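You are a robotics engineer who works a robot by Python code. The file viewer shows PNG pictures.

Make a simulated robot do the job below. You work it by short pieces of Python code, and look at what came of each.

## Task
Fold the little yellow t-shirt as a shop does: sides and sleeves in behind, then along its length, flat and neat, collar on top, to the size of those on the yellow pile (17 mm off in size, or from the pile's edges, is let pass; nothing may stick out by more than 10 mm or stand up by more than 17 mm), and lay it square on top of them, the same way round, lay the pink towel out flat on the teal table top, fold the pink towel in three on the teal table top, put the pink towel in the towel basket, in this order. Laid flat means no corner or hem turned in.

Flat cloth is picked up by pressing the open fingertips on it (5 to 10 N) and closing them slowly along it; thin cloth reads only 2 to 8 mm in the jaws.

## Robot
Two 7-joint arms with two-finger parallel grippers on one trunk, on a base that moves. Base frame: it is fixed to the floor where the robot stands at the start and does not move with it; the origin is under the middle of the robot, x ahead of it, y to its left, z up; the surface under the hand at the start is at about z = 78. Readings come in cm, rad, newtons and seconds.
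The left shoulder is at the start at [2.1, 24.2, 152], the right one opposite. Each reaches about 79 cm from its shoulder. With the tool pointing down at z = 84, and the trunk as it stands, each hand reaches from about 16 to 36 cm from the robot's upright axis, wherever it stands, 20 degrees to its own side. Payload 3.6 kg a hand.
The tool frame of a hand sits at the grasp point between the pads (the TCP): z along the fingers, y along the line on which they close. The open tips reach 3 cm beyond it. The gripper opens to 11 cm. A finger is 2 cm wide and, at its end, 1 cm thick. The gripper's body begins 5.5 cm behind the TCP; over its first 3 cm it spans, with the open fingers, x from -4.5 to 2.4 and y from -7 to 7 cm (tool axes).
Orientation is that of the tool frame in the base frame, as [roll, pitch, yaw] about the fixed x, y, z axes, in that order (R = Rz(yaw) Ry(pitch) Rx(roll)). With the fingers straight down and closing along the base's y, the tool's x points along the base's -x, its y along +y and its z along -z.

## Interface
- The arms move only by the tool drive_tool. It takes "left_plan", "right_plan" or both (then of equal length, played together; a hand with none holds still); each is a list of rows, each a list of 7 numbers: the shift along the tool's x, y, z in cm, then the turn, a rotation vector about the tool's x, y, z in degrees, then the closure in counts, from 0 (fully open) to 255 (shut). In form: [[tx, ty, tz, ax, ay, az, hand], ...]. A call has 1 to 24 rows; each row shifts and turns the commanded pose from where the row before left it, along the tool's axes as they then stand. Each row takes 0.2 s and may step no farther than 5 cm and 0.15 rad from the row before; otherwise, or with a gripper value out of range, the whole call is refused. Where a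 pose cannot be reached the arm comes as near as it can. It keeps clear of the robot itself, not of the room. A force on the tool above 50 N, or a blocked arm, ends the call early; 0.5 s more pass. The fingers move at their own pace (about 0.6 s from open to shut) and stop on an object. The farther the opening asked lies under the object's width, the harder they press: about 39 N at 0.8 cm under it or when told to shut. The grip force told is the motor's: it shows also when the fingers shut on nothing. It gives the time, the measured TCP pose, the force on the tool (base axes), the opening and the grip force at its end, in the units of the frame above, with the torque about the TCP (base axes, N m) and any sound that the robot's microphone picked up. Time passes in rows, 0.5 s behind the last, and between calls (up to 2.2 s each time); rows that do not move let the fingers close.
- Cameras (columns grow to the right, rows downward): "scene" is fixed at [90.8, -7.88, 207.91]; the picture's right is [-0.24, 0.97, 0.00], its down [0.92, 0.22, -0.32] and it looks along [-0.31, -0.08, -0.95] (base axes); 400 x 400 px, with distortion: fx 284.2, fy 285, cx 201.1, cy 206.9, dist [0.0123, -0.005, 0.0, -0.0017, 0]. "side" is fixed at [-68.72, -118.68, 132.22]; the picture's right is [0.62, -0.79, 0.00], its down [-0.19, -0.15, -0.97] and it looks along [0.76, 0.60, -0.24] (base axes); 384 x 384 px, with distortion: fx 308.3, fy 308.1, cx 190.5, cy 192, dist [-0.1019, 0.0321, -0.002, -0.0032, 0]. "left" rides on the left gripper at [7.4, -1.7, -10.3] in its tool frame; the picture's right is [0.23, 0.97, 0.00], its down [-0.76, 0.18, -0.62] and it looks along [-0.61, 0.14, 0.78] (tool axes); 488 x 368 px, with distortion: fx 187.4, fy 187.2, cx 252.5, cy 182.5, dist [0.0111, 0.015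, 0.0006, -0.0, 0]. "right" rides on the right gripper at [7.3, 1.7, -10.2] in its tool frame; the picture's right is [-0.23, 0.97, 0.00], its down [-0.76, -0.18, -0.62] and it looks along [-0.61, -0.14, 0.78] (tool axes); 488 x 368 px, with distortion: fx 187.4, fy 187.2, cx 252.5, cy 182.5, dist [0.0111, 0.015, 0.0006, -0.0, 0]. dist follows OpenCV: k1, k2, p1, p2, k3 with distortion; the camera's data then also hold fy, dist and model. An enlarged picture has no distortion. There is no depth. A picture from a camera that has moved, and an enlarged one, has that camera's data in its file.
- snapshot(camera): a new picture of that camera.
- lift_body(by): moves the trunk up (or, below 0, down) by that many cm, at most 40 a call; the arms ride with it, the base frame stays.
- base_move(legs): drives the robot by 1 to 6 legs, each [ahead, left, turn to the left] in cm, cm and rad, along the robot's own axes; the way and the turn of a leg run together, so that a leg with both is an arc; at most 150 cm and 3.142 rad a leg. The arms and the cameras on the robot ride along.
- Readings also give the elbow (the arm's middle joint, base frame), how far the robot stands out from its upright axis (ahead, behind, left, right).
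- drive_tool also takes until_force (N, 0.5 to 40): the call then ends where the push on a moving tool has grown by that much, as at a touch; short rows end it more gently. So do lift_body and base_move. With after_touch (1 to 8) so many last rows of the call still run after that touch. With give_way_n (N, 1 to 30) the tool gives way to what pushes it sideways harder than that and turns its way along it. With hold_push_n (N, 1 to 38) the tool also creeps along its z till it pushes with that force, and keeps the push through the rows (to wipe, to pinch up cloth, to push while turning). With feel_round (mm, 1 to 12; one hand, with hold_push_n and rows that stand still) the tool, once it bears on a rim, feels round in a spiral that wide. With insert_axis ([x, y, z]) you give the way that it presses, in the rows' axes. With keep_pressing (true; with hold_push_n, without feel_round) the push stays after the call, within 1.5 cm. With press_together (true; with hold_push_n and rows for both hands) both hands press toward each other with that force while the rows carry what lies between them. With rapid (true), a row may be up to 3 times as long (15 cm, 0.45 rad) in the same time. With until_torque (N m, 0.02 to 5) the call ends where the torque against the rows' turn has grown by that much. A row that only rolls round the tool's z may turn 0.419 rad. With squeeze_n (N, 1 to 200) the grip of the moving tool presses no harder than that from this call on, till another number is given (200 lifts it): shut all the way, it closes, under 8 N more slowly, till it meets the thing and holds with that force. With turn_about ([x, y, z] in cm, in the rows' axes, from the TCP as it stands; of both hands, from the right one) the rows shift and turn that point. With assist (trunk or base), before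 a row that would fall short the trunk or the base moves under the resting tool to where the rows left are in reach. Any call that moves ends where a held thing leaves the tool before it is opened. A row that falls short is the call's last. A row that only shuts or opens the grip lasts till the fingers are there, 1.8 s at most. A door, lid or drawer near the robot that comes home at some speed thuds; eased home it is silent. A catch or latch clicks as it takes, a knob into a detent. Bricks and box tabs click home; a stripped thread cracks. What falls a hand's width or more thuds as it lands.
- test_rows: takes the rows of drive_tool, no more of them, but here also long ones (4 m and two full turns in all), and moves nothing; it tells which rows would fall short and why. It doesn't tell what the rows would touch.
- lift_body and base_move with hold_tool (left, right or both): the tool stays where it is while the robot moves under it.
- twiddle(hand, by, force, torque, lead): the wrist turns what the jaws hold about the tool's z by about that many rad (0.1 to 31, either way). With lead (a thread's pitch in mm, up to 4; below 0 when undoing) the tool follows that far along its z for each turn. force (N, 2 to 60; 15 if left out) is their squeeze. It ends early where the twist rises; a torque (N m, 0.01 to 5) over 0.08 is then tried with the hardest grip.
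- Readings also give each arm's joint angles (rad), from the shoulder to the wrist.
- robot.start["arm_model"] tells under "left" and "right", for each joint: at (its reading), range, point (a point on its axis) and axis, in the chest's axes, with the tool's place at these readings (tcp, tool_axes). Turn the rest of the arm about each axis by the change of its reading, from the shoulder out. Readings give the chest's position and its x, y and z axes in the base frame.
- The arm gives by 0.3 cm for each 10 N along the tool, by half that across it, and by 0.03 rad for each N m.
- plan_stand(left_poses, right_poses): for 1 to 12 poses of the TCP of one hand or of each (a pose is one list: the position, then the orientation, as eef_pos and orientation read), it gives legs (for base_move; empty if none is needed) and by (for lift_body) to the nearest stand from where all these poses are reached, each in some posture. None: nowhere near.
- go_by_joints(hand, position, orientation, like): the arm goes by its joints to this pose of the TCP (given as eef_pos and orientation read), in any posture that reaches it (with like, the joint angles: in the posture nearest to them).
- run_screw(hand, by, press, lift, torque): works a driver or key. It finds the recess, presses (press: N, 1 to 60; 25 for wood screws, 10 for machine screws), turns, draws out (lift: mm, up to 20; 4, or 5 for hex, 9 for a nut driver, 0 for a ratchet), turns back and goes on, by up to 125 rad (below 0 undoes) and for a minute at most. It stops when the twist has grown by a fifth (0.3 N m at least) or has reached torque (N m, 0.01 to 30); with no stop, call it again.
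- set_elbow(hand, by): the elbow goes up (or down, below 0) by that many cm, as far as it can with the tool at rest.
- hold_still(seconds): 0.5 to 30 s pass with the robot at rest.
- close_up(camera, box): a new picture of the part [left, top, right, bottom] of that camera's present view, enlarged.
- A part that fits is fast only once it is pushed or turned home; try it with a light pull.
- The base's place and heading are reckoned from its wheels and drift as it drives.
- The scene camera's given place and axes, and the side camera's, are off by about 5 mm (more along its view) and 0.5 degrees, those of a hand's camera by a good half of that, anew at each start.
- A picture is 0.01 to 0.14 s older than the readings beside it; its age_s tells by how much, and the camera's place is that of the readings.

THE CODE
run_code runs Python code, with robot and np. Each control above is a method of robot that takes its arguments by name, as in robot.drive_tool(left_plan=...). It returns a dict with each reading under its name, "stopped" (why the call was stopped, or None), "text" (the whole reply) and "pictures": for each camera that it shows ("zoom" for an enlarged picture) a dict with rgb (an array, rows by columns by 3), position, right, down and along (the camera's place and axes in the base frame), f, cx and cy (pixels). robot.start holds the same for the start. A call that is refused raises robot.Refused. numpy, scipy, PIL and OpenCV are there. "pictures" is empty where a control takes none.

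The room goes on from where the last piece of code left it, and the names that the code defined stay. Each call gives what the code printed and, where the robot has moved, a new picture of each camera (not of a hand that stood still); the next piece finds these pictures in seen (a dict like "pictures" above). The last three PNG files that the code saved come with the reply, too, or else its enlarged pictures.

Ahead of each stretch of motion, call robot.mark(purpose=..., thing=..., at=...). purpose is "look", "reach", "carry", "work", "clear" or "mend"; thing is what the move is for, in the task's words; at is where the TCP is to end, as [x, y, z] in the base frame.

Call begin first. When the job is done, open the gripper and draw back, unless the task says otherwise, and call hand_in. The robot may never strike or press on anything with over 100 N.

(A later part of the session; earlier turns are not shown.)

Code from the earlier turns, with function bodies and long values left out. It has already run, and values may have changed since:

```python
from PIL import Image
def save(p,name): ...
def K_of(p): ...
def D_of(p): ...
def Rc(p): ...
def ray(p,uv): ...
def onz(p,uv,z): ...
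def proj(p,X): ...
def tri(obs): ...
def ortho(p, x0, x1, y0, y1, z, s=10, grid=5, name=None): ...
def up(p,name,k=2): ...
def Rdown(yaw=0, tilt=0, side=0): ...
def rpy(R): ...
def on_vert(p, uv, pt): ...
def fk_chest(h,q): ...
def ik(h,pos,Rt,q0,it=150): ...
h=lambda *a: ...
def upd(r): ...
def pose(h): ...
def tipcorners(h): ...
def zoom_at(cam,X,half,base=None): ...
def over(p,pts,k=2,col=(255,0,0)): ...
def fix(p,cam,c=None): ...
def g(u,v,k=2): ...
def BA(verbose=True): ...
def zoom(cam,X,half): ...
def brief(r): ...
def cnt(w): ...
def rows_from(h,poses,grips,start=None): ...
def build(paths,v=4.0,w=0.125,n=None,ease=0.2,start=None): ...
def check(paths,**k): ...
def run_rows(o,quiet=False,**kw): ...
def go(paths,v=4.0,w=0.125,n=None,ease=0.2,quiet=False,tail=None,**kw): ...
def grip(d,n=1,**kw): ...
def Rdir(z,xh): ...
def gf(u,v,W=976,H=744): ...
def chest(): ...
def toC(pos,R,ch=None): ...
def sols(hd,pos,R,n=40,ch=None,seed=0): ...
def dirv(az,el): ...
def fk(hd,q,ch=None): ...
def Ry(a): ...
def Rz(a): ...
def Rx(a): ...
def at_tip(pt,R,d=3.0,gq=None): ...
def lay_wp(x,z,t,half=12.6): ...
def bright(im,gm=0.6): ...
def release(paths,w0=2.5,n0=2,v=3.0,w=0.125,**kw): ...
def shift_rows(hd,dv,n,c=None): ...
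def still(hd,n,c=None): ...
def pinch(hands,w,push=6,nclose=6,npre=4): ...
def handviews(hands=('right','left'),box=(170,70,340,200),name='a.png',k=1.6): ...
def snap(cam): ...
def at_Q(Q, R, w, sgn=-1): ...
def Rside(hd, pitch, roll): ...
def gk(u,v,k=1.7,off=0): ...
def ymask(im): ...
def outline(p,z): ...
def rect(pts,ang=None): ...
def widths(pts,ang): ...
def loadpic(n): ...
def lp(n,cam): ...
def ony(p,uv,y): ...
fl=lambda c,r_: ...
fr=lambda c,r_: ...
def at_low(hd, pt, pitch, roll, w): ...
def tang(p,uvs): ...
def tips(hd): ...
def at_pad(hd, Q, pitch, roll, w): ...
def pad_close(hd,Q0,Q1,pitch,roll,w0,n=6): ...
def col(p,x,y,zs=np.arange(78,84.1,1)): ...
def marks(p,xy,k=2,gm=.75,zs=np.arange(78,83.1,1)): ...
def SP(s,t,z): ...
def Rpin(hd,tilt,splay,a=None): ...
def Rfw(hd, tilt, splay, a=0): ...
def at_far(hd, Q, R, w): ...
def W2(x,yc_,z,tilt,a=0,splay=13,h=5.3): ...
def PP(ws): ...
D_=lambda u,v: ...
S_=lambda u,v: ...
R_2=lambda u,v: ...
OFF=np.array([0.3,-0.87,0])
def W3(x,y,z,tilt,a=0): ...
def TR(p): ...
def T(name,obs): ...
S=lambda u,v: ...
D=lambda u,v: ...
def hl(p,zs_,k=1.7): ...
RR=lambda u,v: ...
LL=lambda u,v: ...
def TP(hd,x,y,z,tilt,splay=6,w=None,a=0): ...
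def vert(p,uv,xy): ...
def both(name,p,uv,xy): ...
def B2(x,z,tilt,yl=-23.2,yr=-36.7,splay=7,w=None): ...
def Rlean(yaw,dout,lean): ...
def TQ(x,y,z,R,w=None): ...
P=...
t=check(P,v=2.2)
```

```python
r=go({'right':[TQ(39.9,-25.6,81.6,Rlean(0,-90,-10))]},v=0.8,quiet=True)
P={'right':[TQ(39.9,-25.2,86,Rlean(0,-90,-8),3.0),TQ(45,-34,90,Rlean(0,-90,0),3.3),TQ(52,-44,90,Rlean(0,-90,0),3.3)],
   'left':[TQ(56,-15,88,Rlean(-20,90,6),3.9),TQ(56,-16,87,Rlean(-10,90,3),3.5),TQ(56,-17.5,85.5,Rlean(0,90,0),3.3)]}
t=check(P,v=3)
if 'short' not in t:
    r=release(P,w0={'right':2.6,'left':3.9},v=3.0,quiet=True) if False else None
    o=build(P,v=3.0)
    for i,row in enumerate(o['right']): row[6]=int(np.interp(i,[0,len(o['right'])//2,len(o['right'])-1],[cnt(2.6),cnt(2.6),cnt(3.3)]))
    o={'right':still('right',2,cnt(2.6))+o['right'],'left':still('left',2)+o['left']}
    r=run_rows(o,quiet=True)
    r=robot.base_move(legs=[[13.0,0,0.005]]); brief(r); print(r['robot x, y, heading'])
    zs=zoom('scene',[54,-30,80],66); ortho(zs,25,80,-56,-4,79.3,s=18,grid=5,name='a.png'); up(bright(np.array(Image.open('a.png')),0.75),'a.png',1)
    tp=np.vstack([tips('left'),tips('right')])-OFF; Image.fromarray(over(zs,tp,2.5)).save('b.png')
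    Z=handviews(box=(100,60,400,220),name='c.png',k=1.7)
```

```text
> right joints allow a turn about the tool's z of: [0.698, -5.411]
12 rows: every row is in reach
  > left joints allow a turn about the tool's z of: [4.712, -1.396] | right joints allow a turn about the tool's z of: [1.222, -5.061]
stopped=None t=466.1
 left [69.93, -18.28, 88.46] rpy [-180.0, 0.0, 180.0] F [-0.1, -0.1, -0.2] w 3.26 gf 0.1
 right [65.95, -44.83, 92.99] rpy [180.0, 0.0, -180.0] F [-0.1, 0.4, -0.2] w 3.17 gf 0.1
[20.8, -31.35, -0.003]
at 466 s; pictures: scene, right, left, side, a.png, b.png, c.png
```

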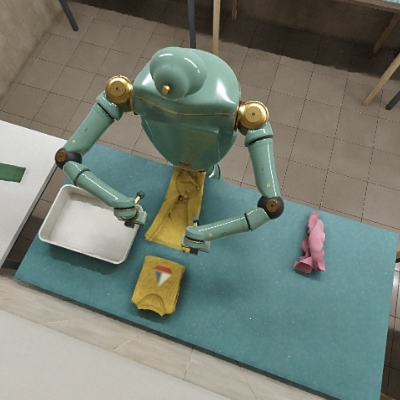

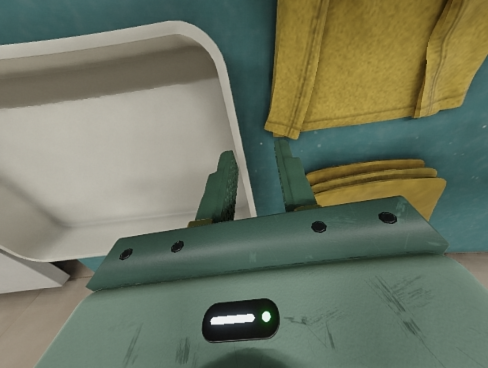

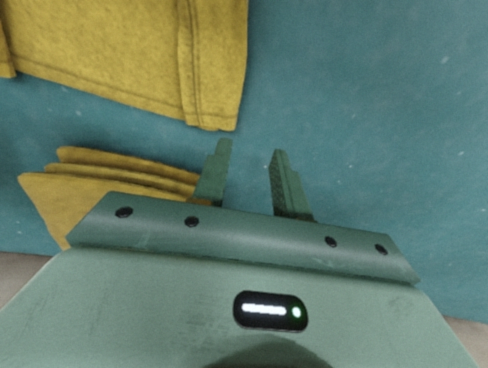

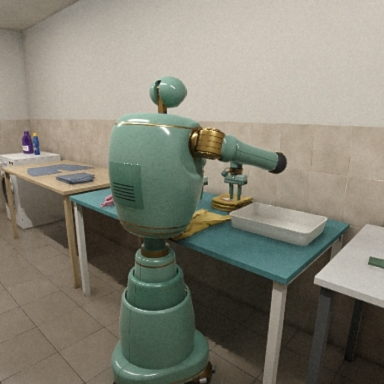

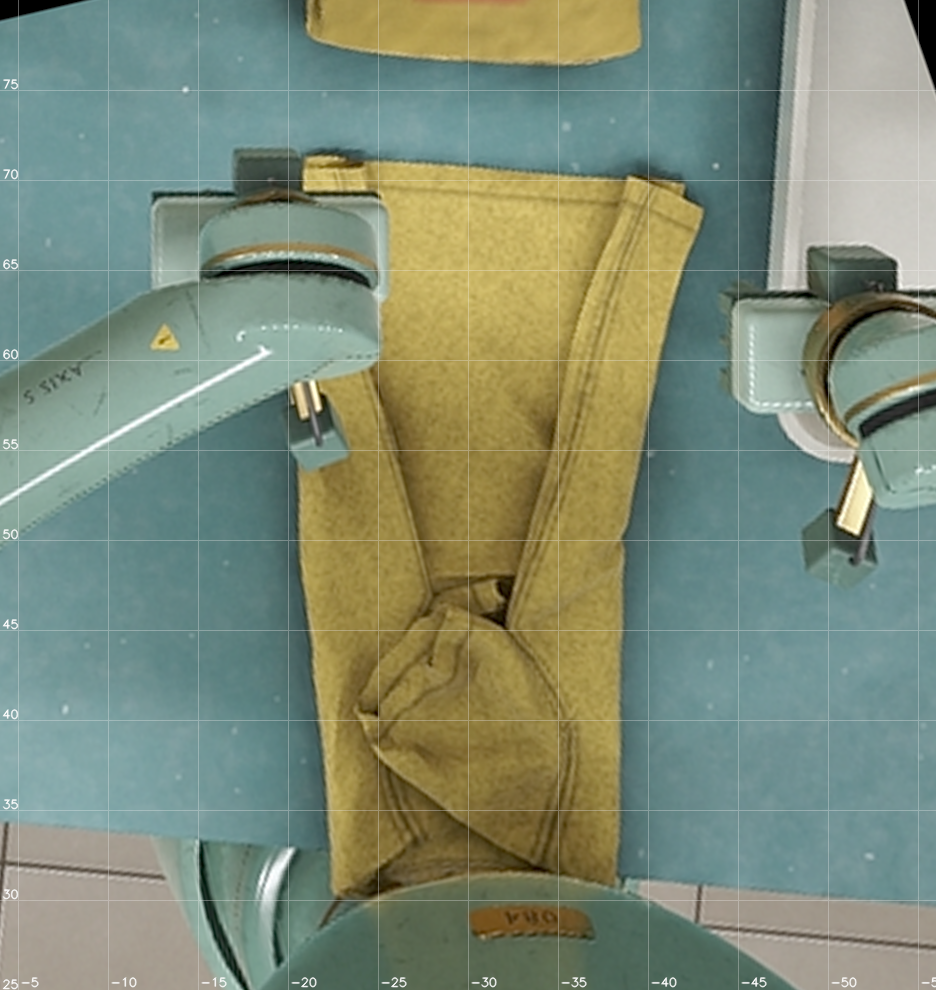

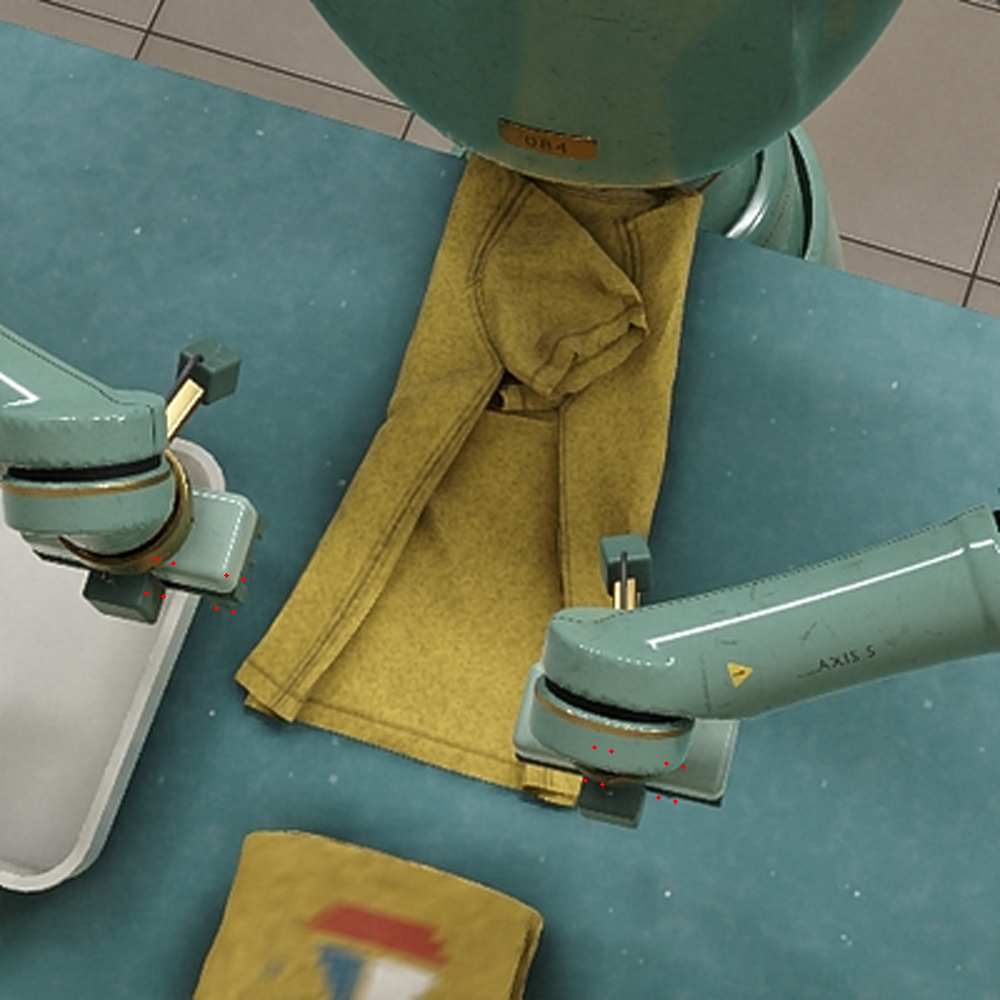

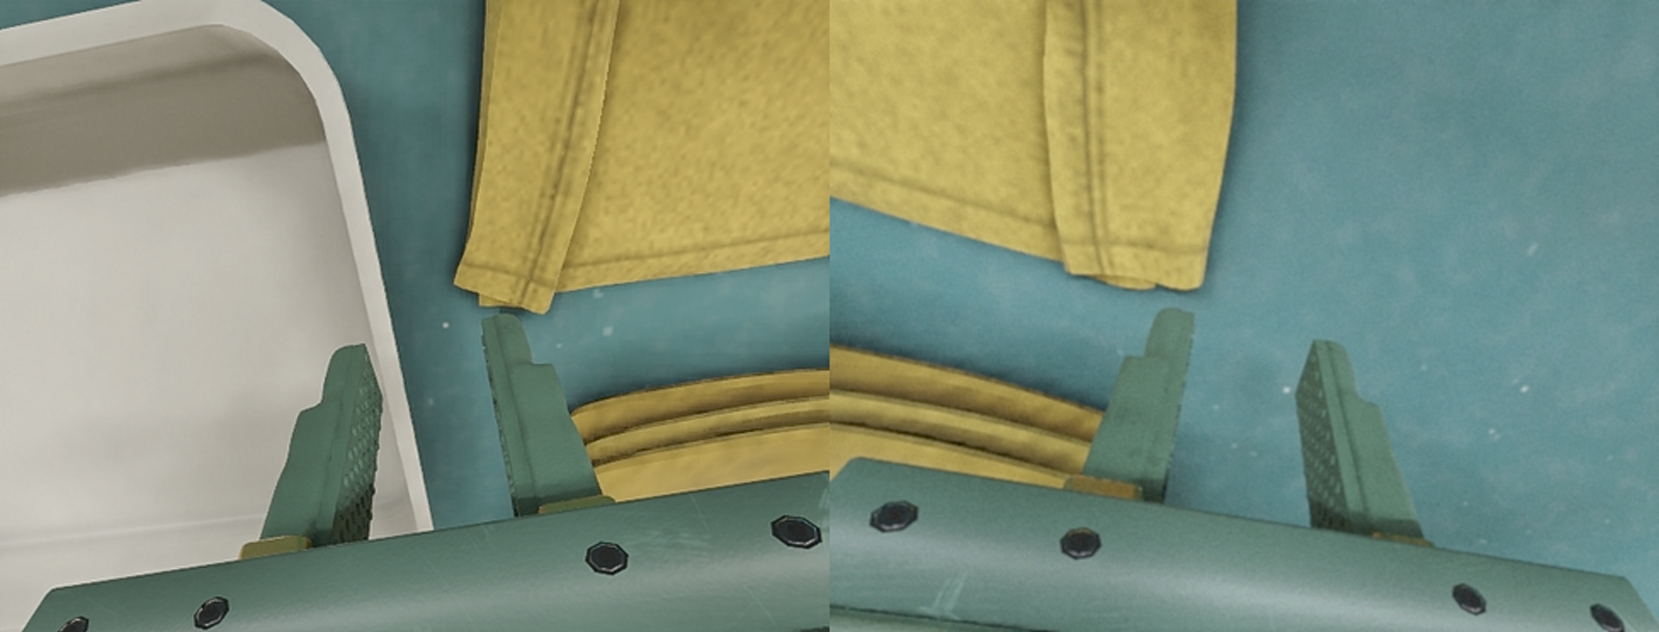

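```python
ZR,ZL=TR(Z['right']),TR(Z['left'])
T('R flap inner',[(zs,g(292,722,2.5)),(ZR,gk(546,314))]); T('R outer',[(zs,g(236,678,2.5)),(ZR,gk(455,284))]); T('R lower',[(zs,g(245,704,2.5)),(ZR,gk(479,305))])
for z in (78.4,79.3):
    print(z,'R',onz(ZR,[gk(546,314),gk(455,284),gk(479,305)],z).round(1).tolist(),'S',onz(zs,[g(292,722,2.5),g(236,678,2.5),g(245,704,2.5)],z).round(1).tolist())
    print(z,'L',onz(ZL,[gk(1200,289,off=829.6),gk(1068,274,off=829.6),gk(1155,287,off=829.6),gk(1046,100,off=829.6)],z).round(1).tolist())
# a speck on the table for the offset
print(onz(ZR,[gk(445,325)],78.05).round(2),onz(zs,[g(212,713,2.5)],78.05).round(2))
```

```text
R flap inner [ 70.39 -38.63  80.31] [0.04 0.04]
R outer [ 68.37 -42.75  79.56] [0.14 0.14]
R lower [ 69.76 -41.8   79.37] [0.13 0.13]
78.4 R [[71.4, -38.4, 78.4], [68.8, -42.6, 78.4], [70.2, -41.7, 78.4]] S [[70.1, -39.1, 78.4], [68.2, -43.2, 78.4], [69.6, -42.2, 78.4]]
78.4 L [[70.5, -19.2, 78.4], [71.1, -24.4, 78.4], [70.8, -21.0, 78.4], [65.3, -25.2, 78.4]]
79.3 R [[70.9, -38.5, 79.3], [68.4, -42.6, 79.3], [69.7, -41.7, 79.3]] S [[70.2, -38.8, 79.3], [68.4, -43.0, 79.3], [69.8, -41.9, 79.3]]
79.3 L [[70.1, -19.2, 79.3], [70.7, -24.1, 79.3], [70.4, -20.9, 79.3], [65.1, -24.9, 79.3]]
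[[ 71.03 -43.59  78.05]] [[ 70.59 -44.09  78.05]]
at 466 s; pictures: none, as the robot has not moved
```

```python
R0=Rdown(0)
P={'left':[TQ(69.4,-23.0,82.5,R0,3.3),TQ(69.3,-23.8,78.95,R0,3.3)]}
t=check(P,v=1.8)
if 'short' not in t:
    r=go(P,v=1.8,quiet=True,tail=[cnt(1.6),255])
    brief(r)
    Z=handviews(('left',),box=(170,70,340,200),name='a.png',k=1.7)
```

```text
7 rows: every row is in reach
  > left joints allow a turn about the tool's z of: [4.538, -1.396]
stopped=None t=468.7
 left [69.58, -24.68, 82.0] rpy [-180.0, -0.0, 180.0] F [0.0, -0.3, 0.1] w 0.21 gf 39.0
 right [65.87, -44.83, 93.0] rpy [180.0, 0.0, -180.0] F [0.1, 0.3, -0.1] w 3.17 gf 0.1
at 469 s; pictures: scene, left, side, a.png
```

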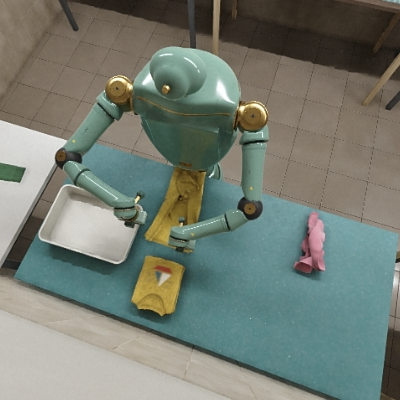

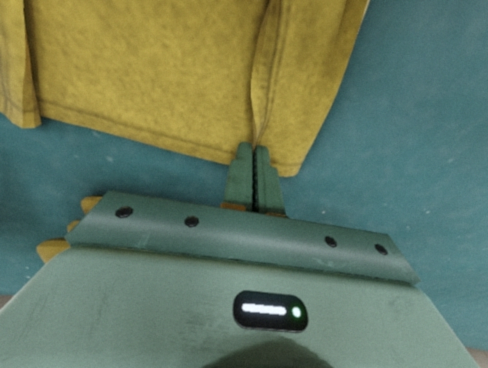

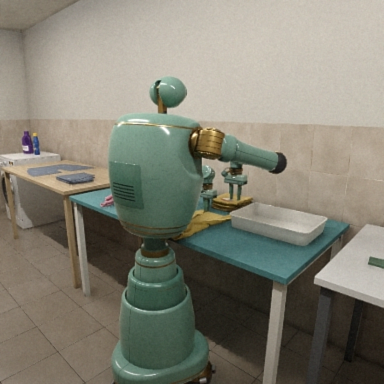

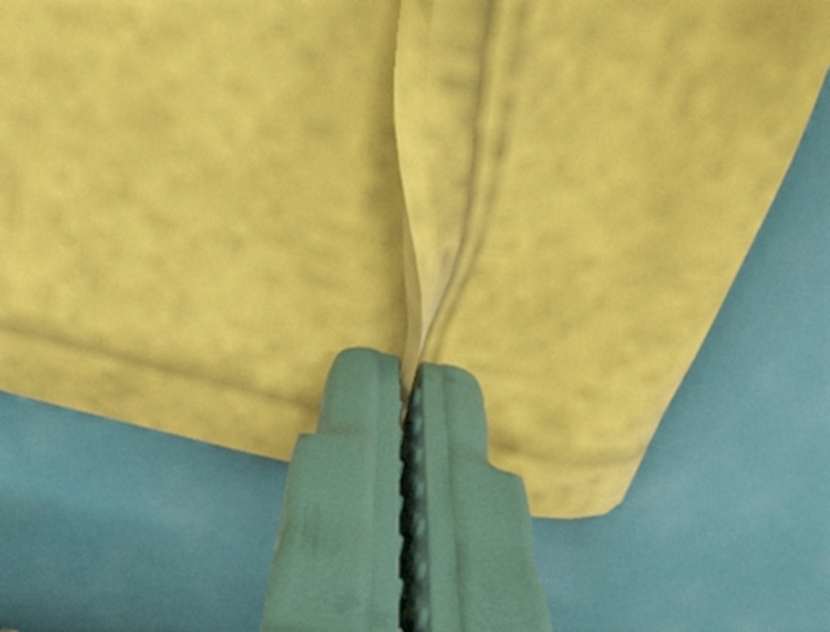

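```python
P={'left':[TQ(69.4,-26,80.0,R0),TQ(69.4,-28.8,79.4,R0)]}
r=go(P,v=1.2)
pl=TR(snap('left')); pr=TR(snap('right'))
a1=ortho(pl,55,77,-46,-14,78.9,s=24,grid=2,name='a.png'); a2=ortho(pr,45,77,-46,-14,78.9,s=24,grid=2,name='b.png')
```

```text
> left joints allow a turn about the tool's z of: [4.538, -1.396]
stopped=None t=470.6
 left [69.64, -29.68, 82.39] rpy [-180.0, 0.0, 180.0] F [0.2, 0.0, -0.3] w 0.21 gf 39.1
 right [65.87, -44.83, 93.0] rpy [180.0, 0.0, -180.0] F [-0.1, 0.5, -0.2] w 3.17 gf 0.0
at 471 s; pictures: scene, left, side, a.png, b.png
```

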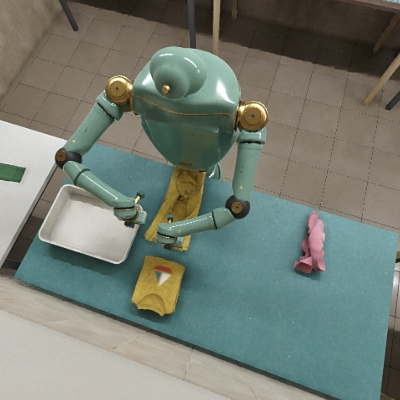

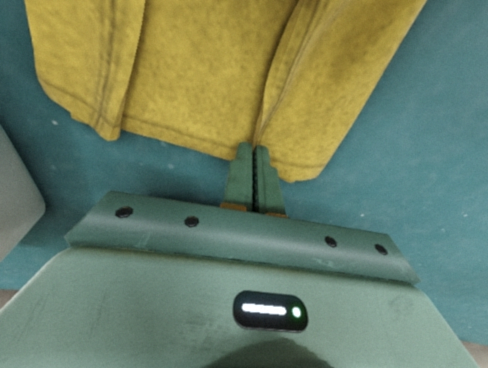

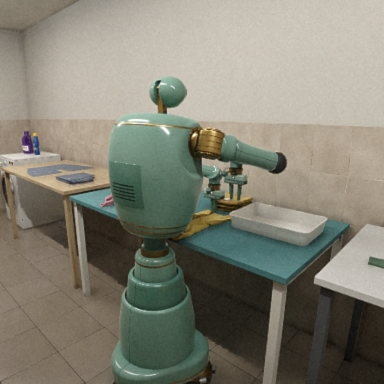

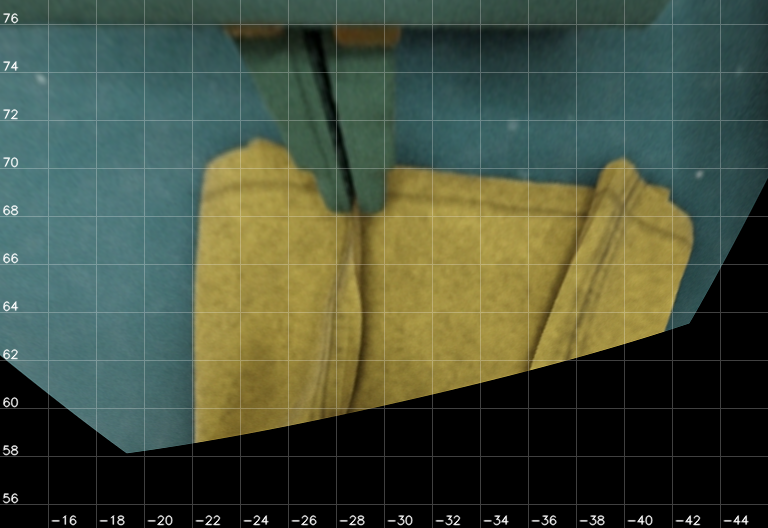

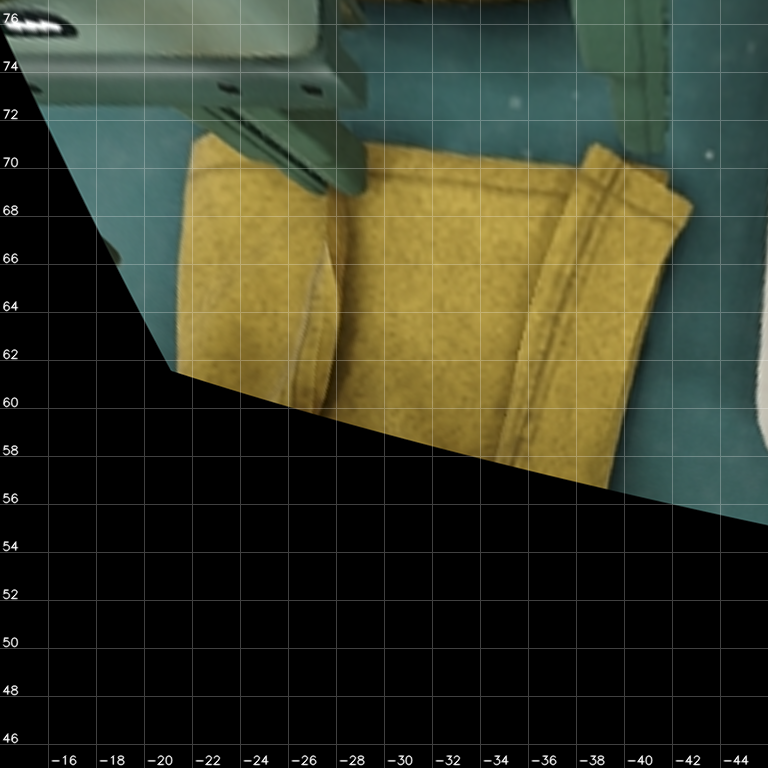

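```python
r=go({'left':[TQ(69.4,-29.4,79.1,R0)]},v=0.6,quiet=True)
Rr=Rdown(-15)
P={'left':[TQ(69.4,-29.7,82.5,R0,2.6),TQ(69.3,-24,86,Rdown(-20),3.2),TQ(69,-16,86.5,Rdown(-50),3.6),TQ(69,-14,86,Rdown(-60),3.9)],
   'right':[TQ(66,-44,89.5,R0,3.3),TQ(67.3,-42,87,Rdown(-6),3.3),TQ(68.8,-39.0,82.5,Rr,3.3),TQ(68.9,-38.5,78.75,Rr,3.3)]}
t=check(P,v=2.2)
if 'short' not in t:
    o=build(P,v=2.2)
    for i,row in enumerate(o['left']): row[6]=int(np.interp(i,[0,len(o['left'])//2,len(o['left'])-1],[cnt(2.4),cnt(2.4),cnt(3.9)]))
    o={'left':still('left',1,cnt(2.4))+o['left']+still('left',2,cnt(3.9)),'right':still('right',1)+o['right']+[[0,0,0,0,0,0,cnt(1.6)],[0,0,0,0,0,0,255]]}
    r=run_rows(o)
    Z=handviews(('right',),box=(170,70,340,200),name='a.png',k=1.7)
```

```text
> left joints allow a turn about the tool's z of: [4.538, -1.396]
14 rows: every row is in reach
  > left joints allow a turn about the tool's z of: [3.491, -2.443] | right joints allow a turn about the tool's z of: [1.047, -4.712]
stopped=None t=476.2
 left [69.26, -14.93, 89.0] rpy [-180.0, 0.0, 120.0] F [0.3, -0.1, -0.3] w 3.9 gf 0.1
 right [69.27, -39.37, 81.86] rpy [180.0, 0.0, 165.0] F [0.1, 0.4, -0.1] w 0.19 gf 39.2
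at 476 s; pictures: scene, right, left, side, a.png
```

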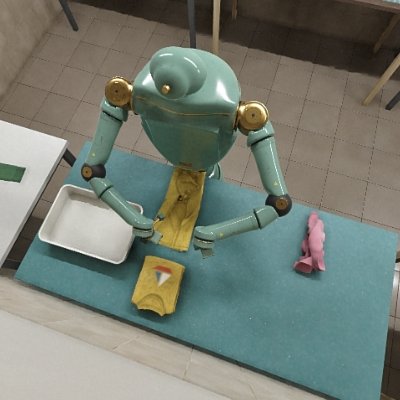

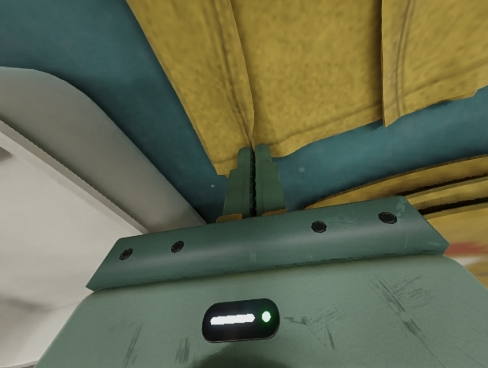

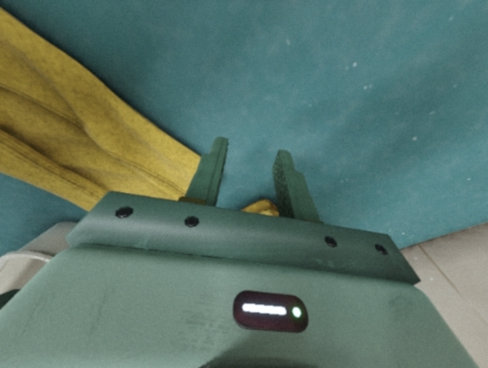

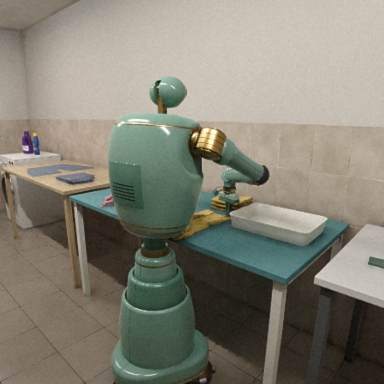

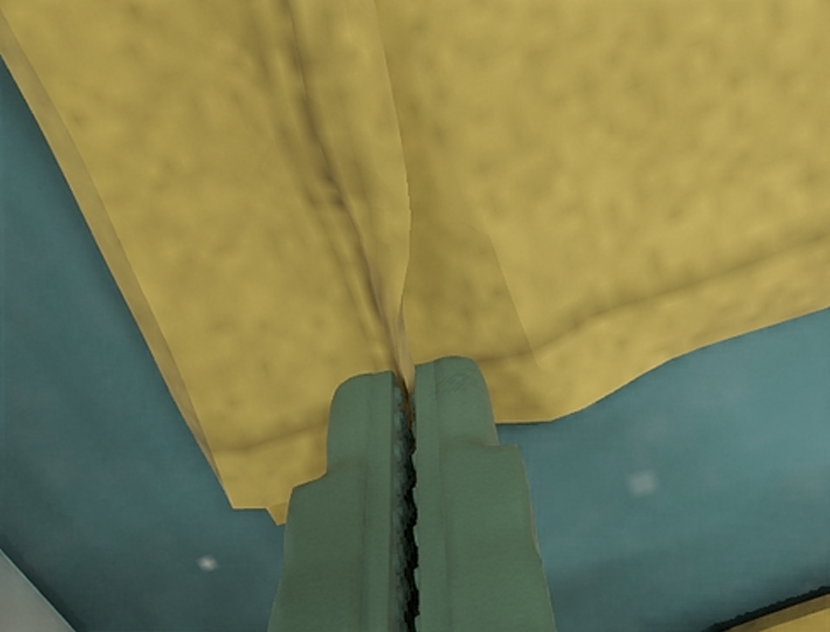

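```python
P={'right':[TQ(69.2,-35.5,80.2,Rdown(-8)),TQ(69.4,-31.9,79.2,Rdown(-1))]}
r=go(P,v=1.3)
pl=TR(snap('left')); pr=TR(snap('right'))
a1=ortho(pl,45,77,-46,-14,78.9,s=24,grid=2,name='a.png'); a2=ortho(pr,55,77,-46,-14,78.9,s=24,grid=2,name='b.png')
zs=zoom('scene',[54,-30,80],56); ortho(zs,28,78,-48,-12,79.3,s=20,grid=2,name='c.png'); up(bright(np.array(Image.open('c.png')),0.75),'c.png',1)
```

```text
> right joints allow a turn about the tool's z of: [1.396, -4.538]
stopped=None t=478.3
 left [69.25, -14.94, 89.01] rpy [-180.0, 0.0, 120.0] F [0.3, -0.2, -0.4] w 3.9 gf 0.0
 right [69.71, -32.76, 82.17] rpy [180.0, -0.0, 179.0] F [-0.2, 0.3, -0.2] w 0.19 gf 39.0
at 478 s; pictures: scene, right, side, a.png, b.png, c.png
```

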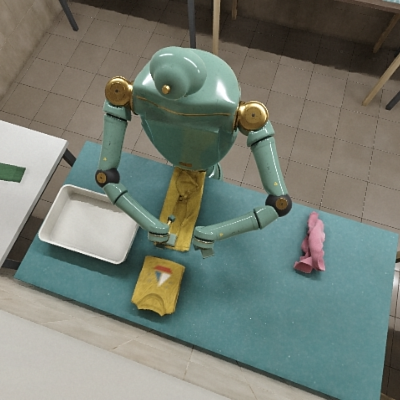

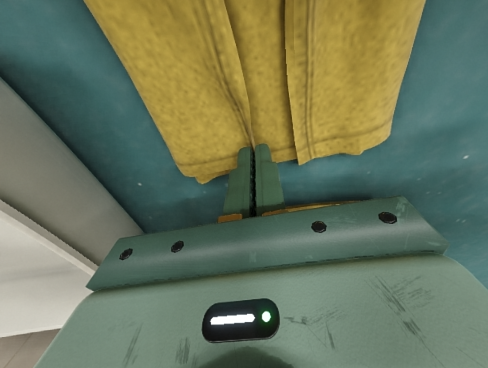

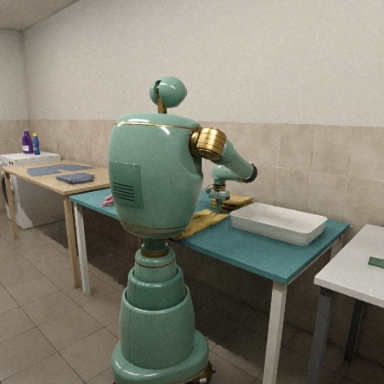

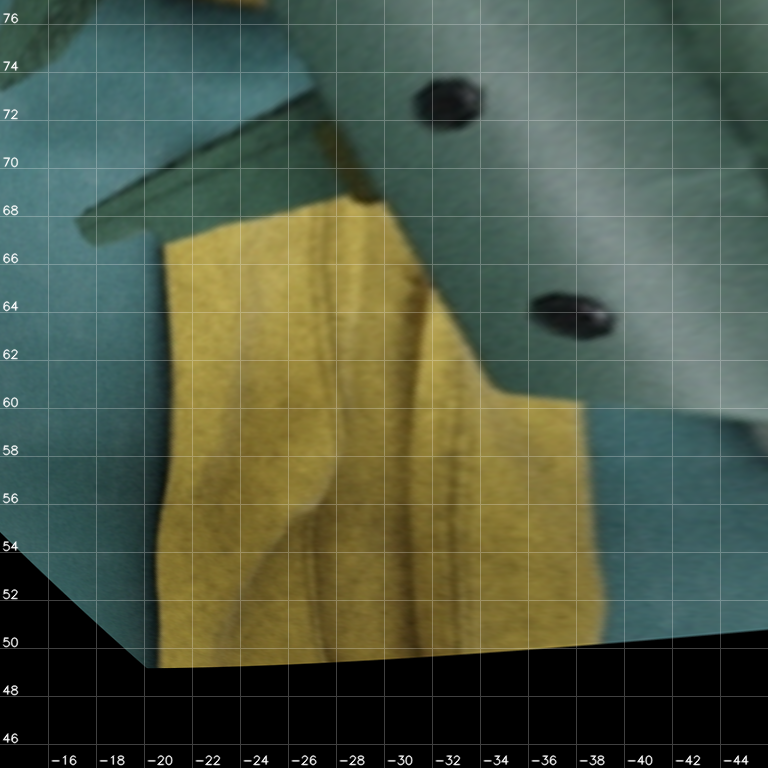

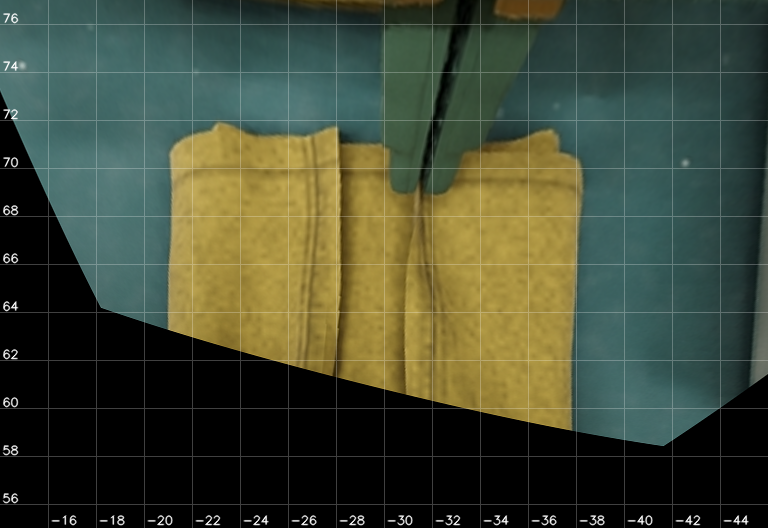

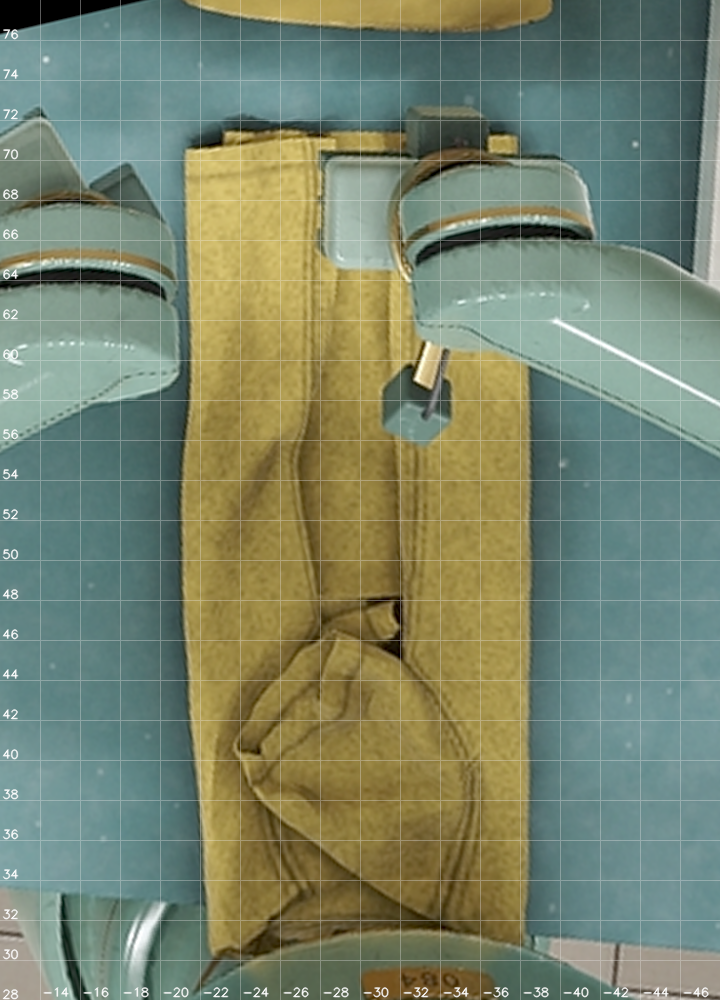

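```python
r=go({'right':[TQ(69.6,-30.2,78.95,Rdown(0))]},v=0.6,quiet=True)
pr=TR(snap('right')); a2=ortho(pr,55,77,-46,-14,78.9,s=24,grid=2,name='b.png')
P={'right':[TQ(69.6,-29.9,82.5,Rdown(0),2.4),TQ(69,-35,87,Rdown(30),3.2),TQ(68,-42,89,Rdown(70),3.9)]}
t=check(P,v=2.5)
if 'short' not in t:
    r=release(P,w0=2.2,n0=1,v=2.5)
    zs=zoom('scene',[54,-30,80],56); ortho(zs,28,78,-48,-12,79.3,s=20,grid=2,name='c.png'); up(bright(np.array(Image.open('c.png')),0.75),'c.png',1)
    sd=zoom('side',[52,-30,80],38); up(bright(sd['rgb'],0.7),'a.png',2.2)
```

```text
> right joints allow a turn about the tool's z of: [1.396, -4.538]
15 rows: every row is in reach
  > right joints allow a turn about the tool's z of: [2.618, -3.665]
stopped=None t=483.8
 left [69.25, -14.94, 89.01] rpy [-180.0, 0.0, 120.0] F [0.2, 0.0, -0.5] w 3.9 gf 0.1
 right [68.27, -42.86, 91.99] rpy [-180.0, 0.0, -110.0] F [-0.1, 0.2, -0.1] w 4.0 gf 0.2
at 484 s; pictures: scene, right, side, b.png, c.png, a.png
```

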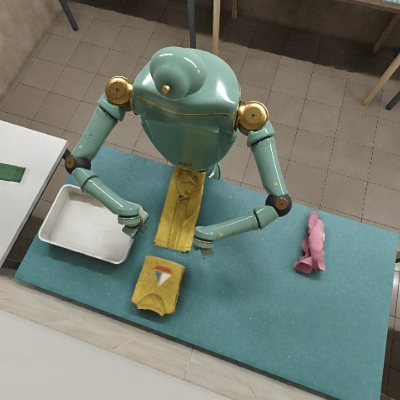

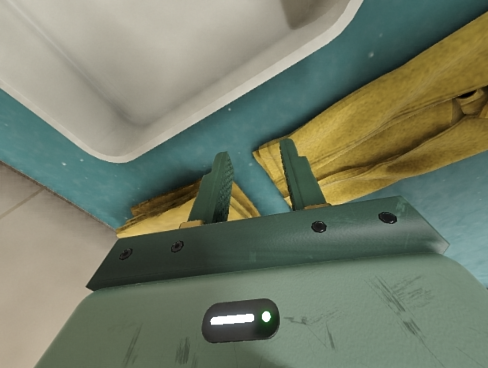

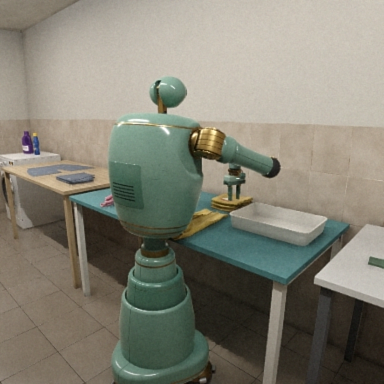

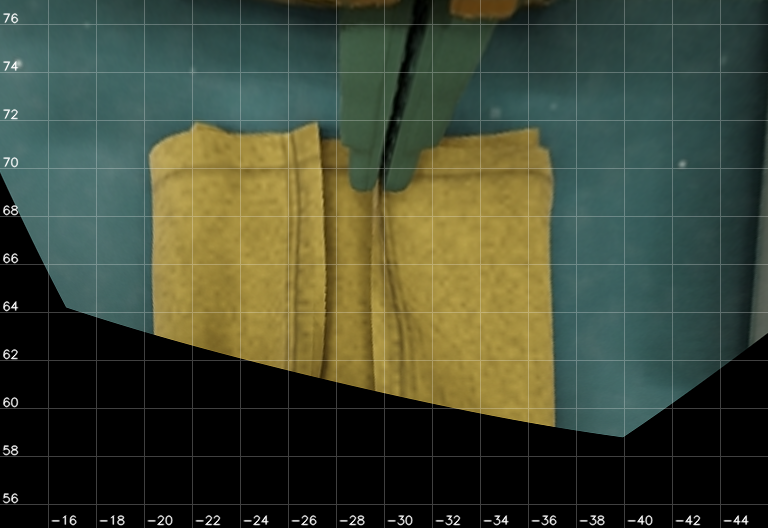

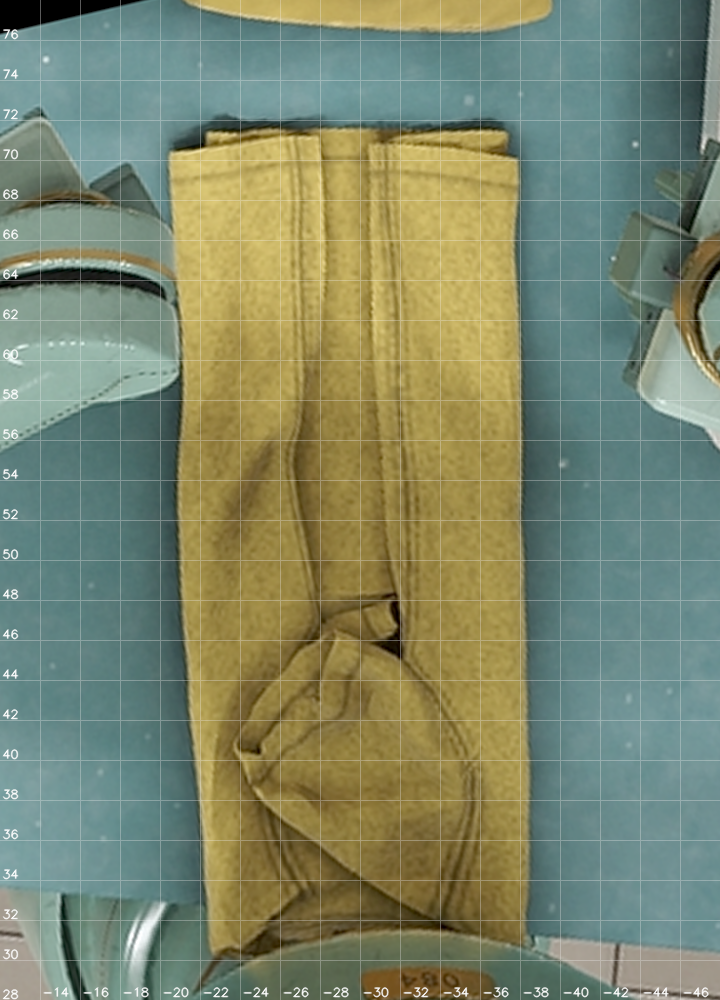

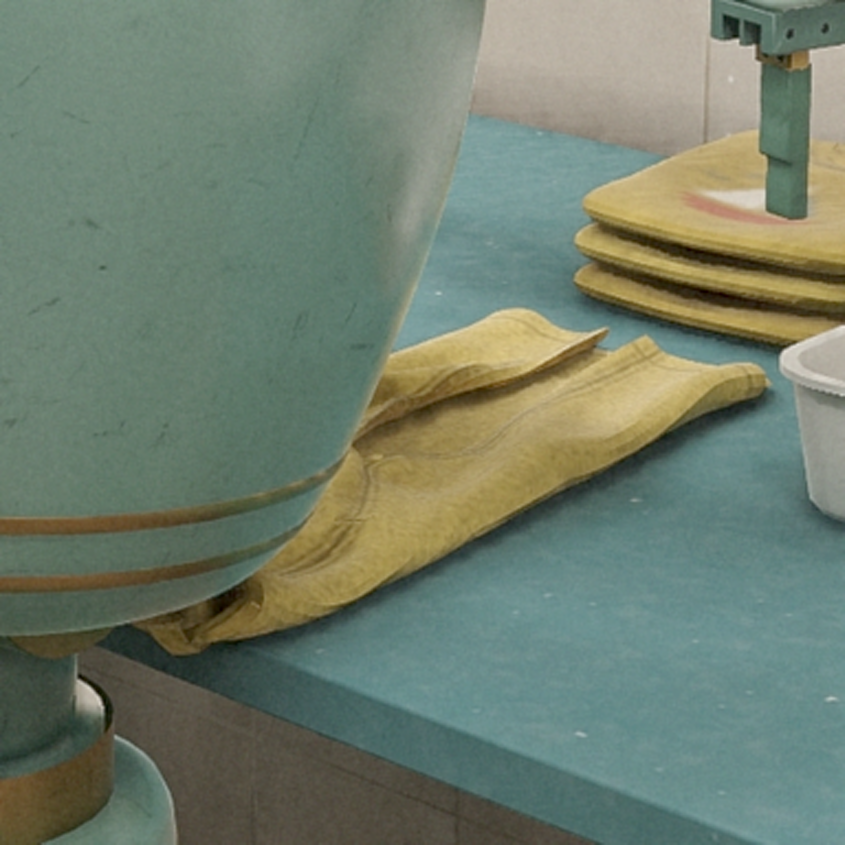

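```python
P={'left':[TQ(69.1,-21,86,Rdown(-30),6.0),TQ(69.2,-28.3,82.6,R0,7.0),TQ(69.2,-29.1,79.0,R0,7.0)],
   'right':[TQ(68,-44,89.5,Rdown(78),3.9),TQ(68,-46,90,Rdown(86),3.9),TQ(68,-46,90,Rdown(88),3.9)]}
t=check(P,v=2.2)
if 'short' not in t:
    r=go(P,v=2.2,quiet=True,tail={'left':[cnt(5.7),cnt(4.4),cnt(3.2)],'right':[cnt(3.9)]*3}); brief(r)
    pl=TR(snap('left')); a2=ortho(pl,55,77,-46,-14,78.9,s=24,grid=2,name='b.png')
    Z=handviews(('left',),box=(130,50,380,210),name='a.png',k=1.7)
```

```text
13 rows: every row is in reach
  > left joints allow a turn about the tool's z of: [4.538, -1.396] | right joints allow a turn about the tool's z of: [2.967, -3.491]
stopped=None t=488.4
 left [69.47, -29.94, 81.91] rpy [180.0, 0.0, 180.0] F [0.0, 0.2, 0.1] w 3.09 gf 0.2
 right [68.3, -46.92, 93.03] rpy [180.0, 0.0, -92.0] F [0.0, 0.2, -0.1] w 4.0 gf 0.2
at 488 s; pictures: scene, right, left, side, b.png, a.png
```

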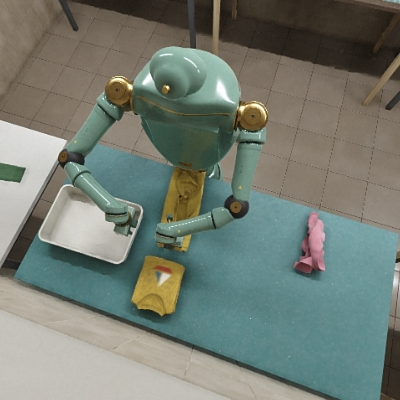

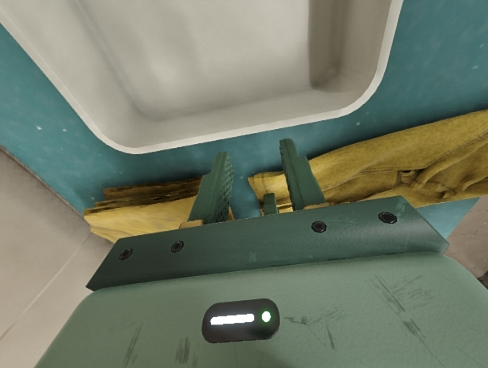

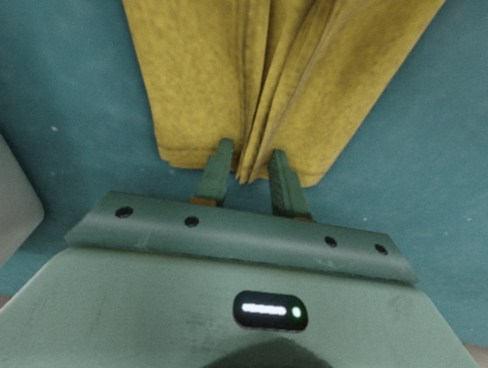

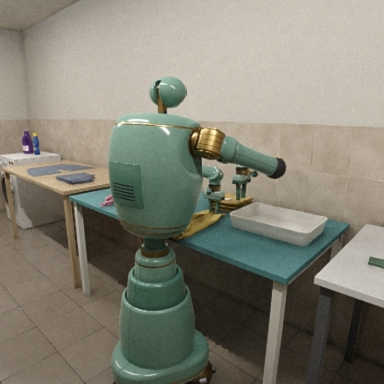

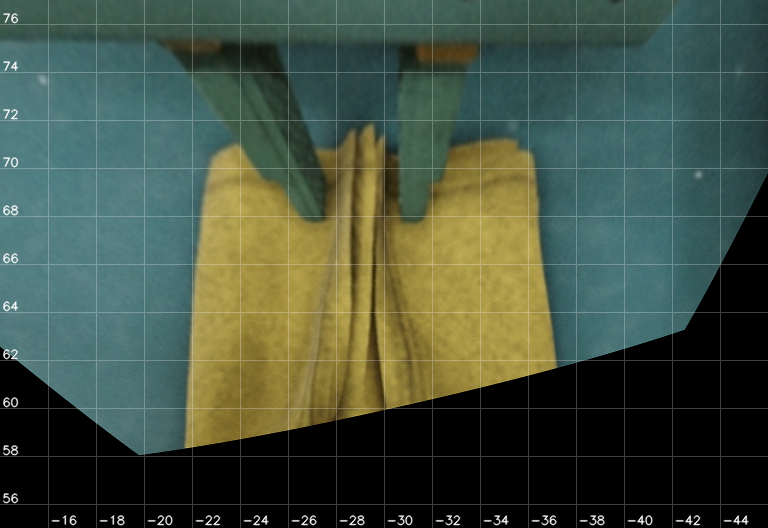

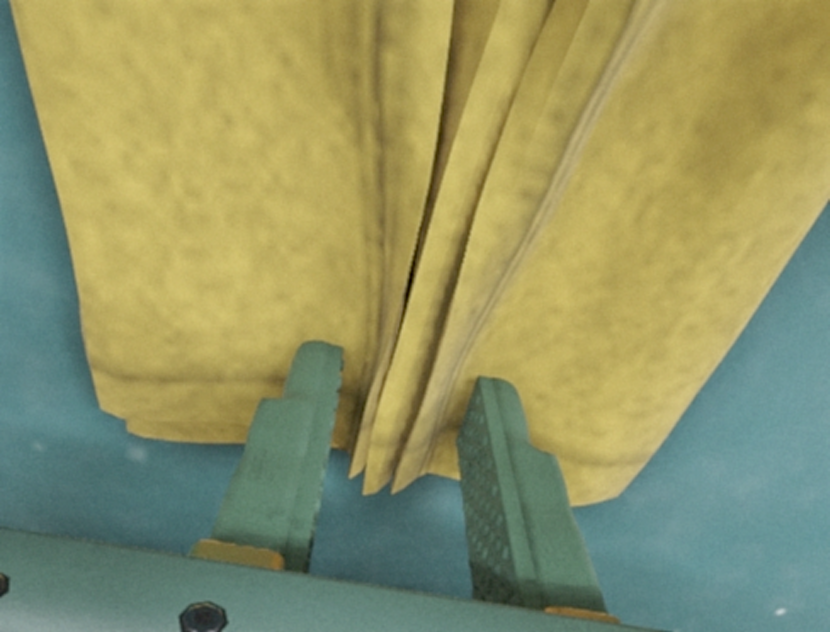

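```python
o={'left':[[0,0,0,0,0,0,cnt(w)] for w in (4.6,6.0,7.3)]}
o['left']+=shift_rows('left',[0,0,3.0],2,cnt(7.3))
r=run_rows(o)
pl=TR(snap('left')); a2=ortho(pl,55,77,-46,-14,79.0,s=24,grid=2,name='b.png')
Z=handviews(('left',),box=(130,50,380,210),name='a.png',k=1.7)
```

```text
> left joints allow a turn about the tool's z of: [4.712, -1.396]
stopped=None t=490.5
 left [69.46, -29.85, 84.9] rpy [180.0, 0.0, 180.0] F [0.1, 0.0, -0.2] w 7.3 gf 0.3
 right [68.31, -46.92, 93.02] rpy [180.0, 0.0, -92.0] F [0.1, 0.1, -0.1] w 4.0 gf 0.0
at 491 s; pictures: scene, left, side, b.png, a.png
```

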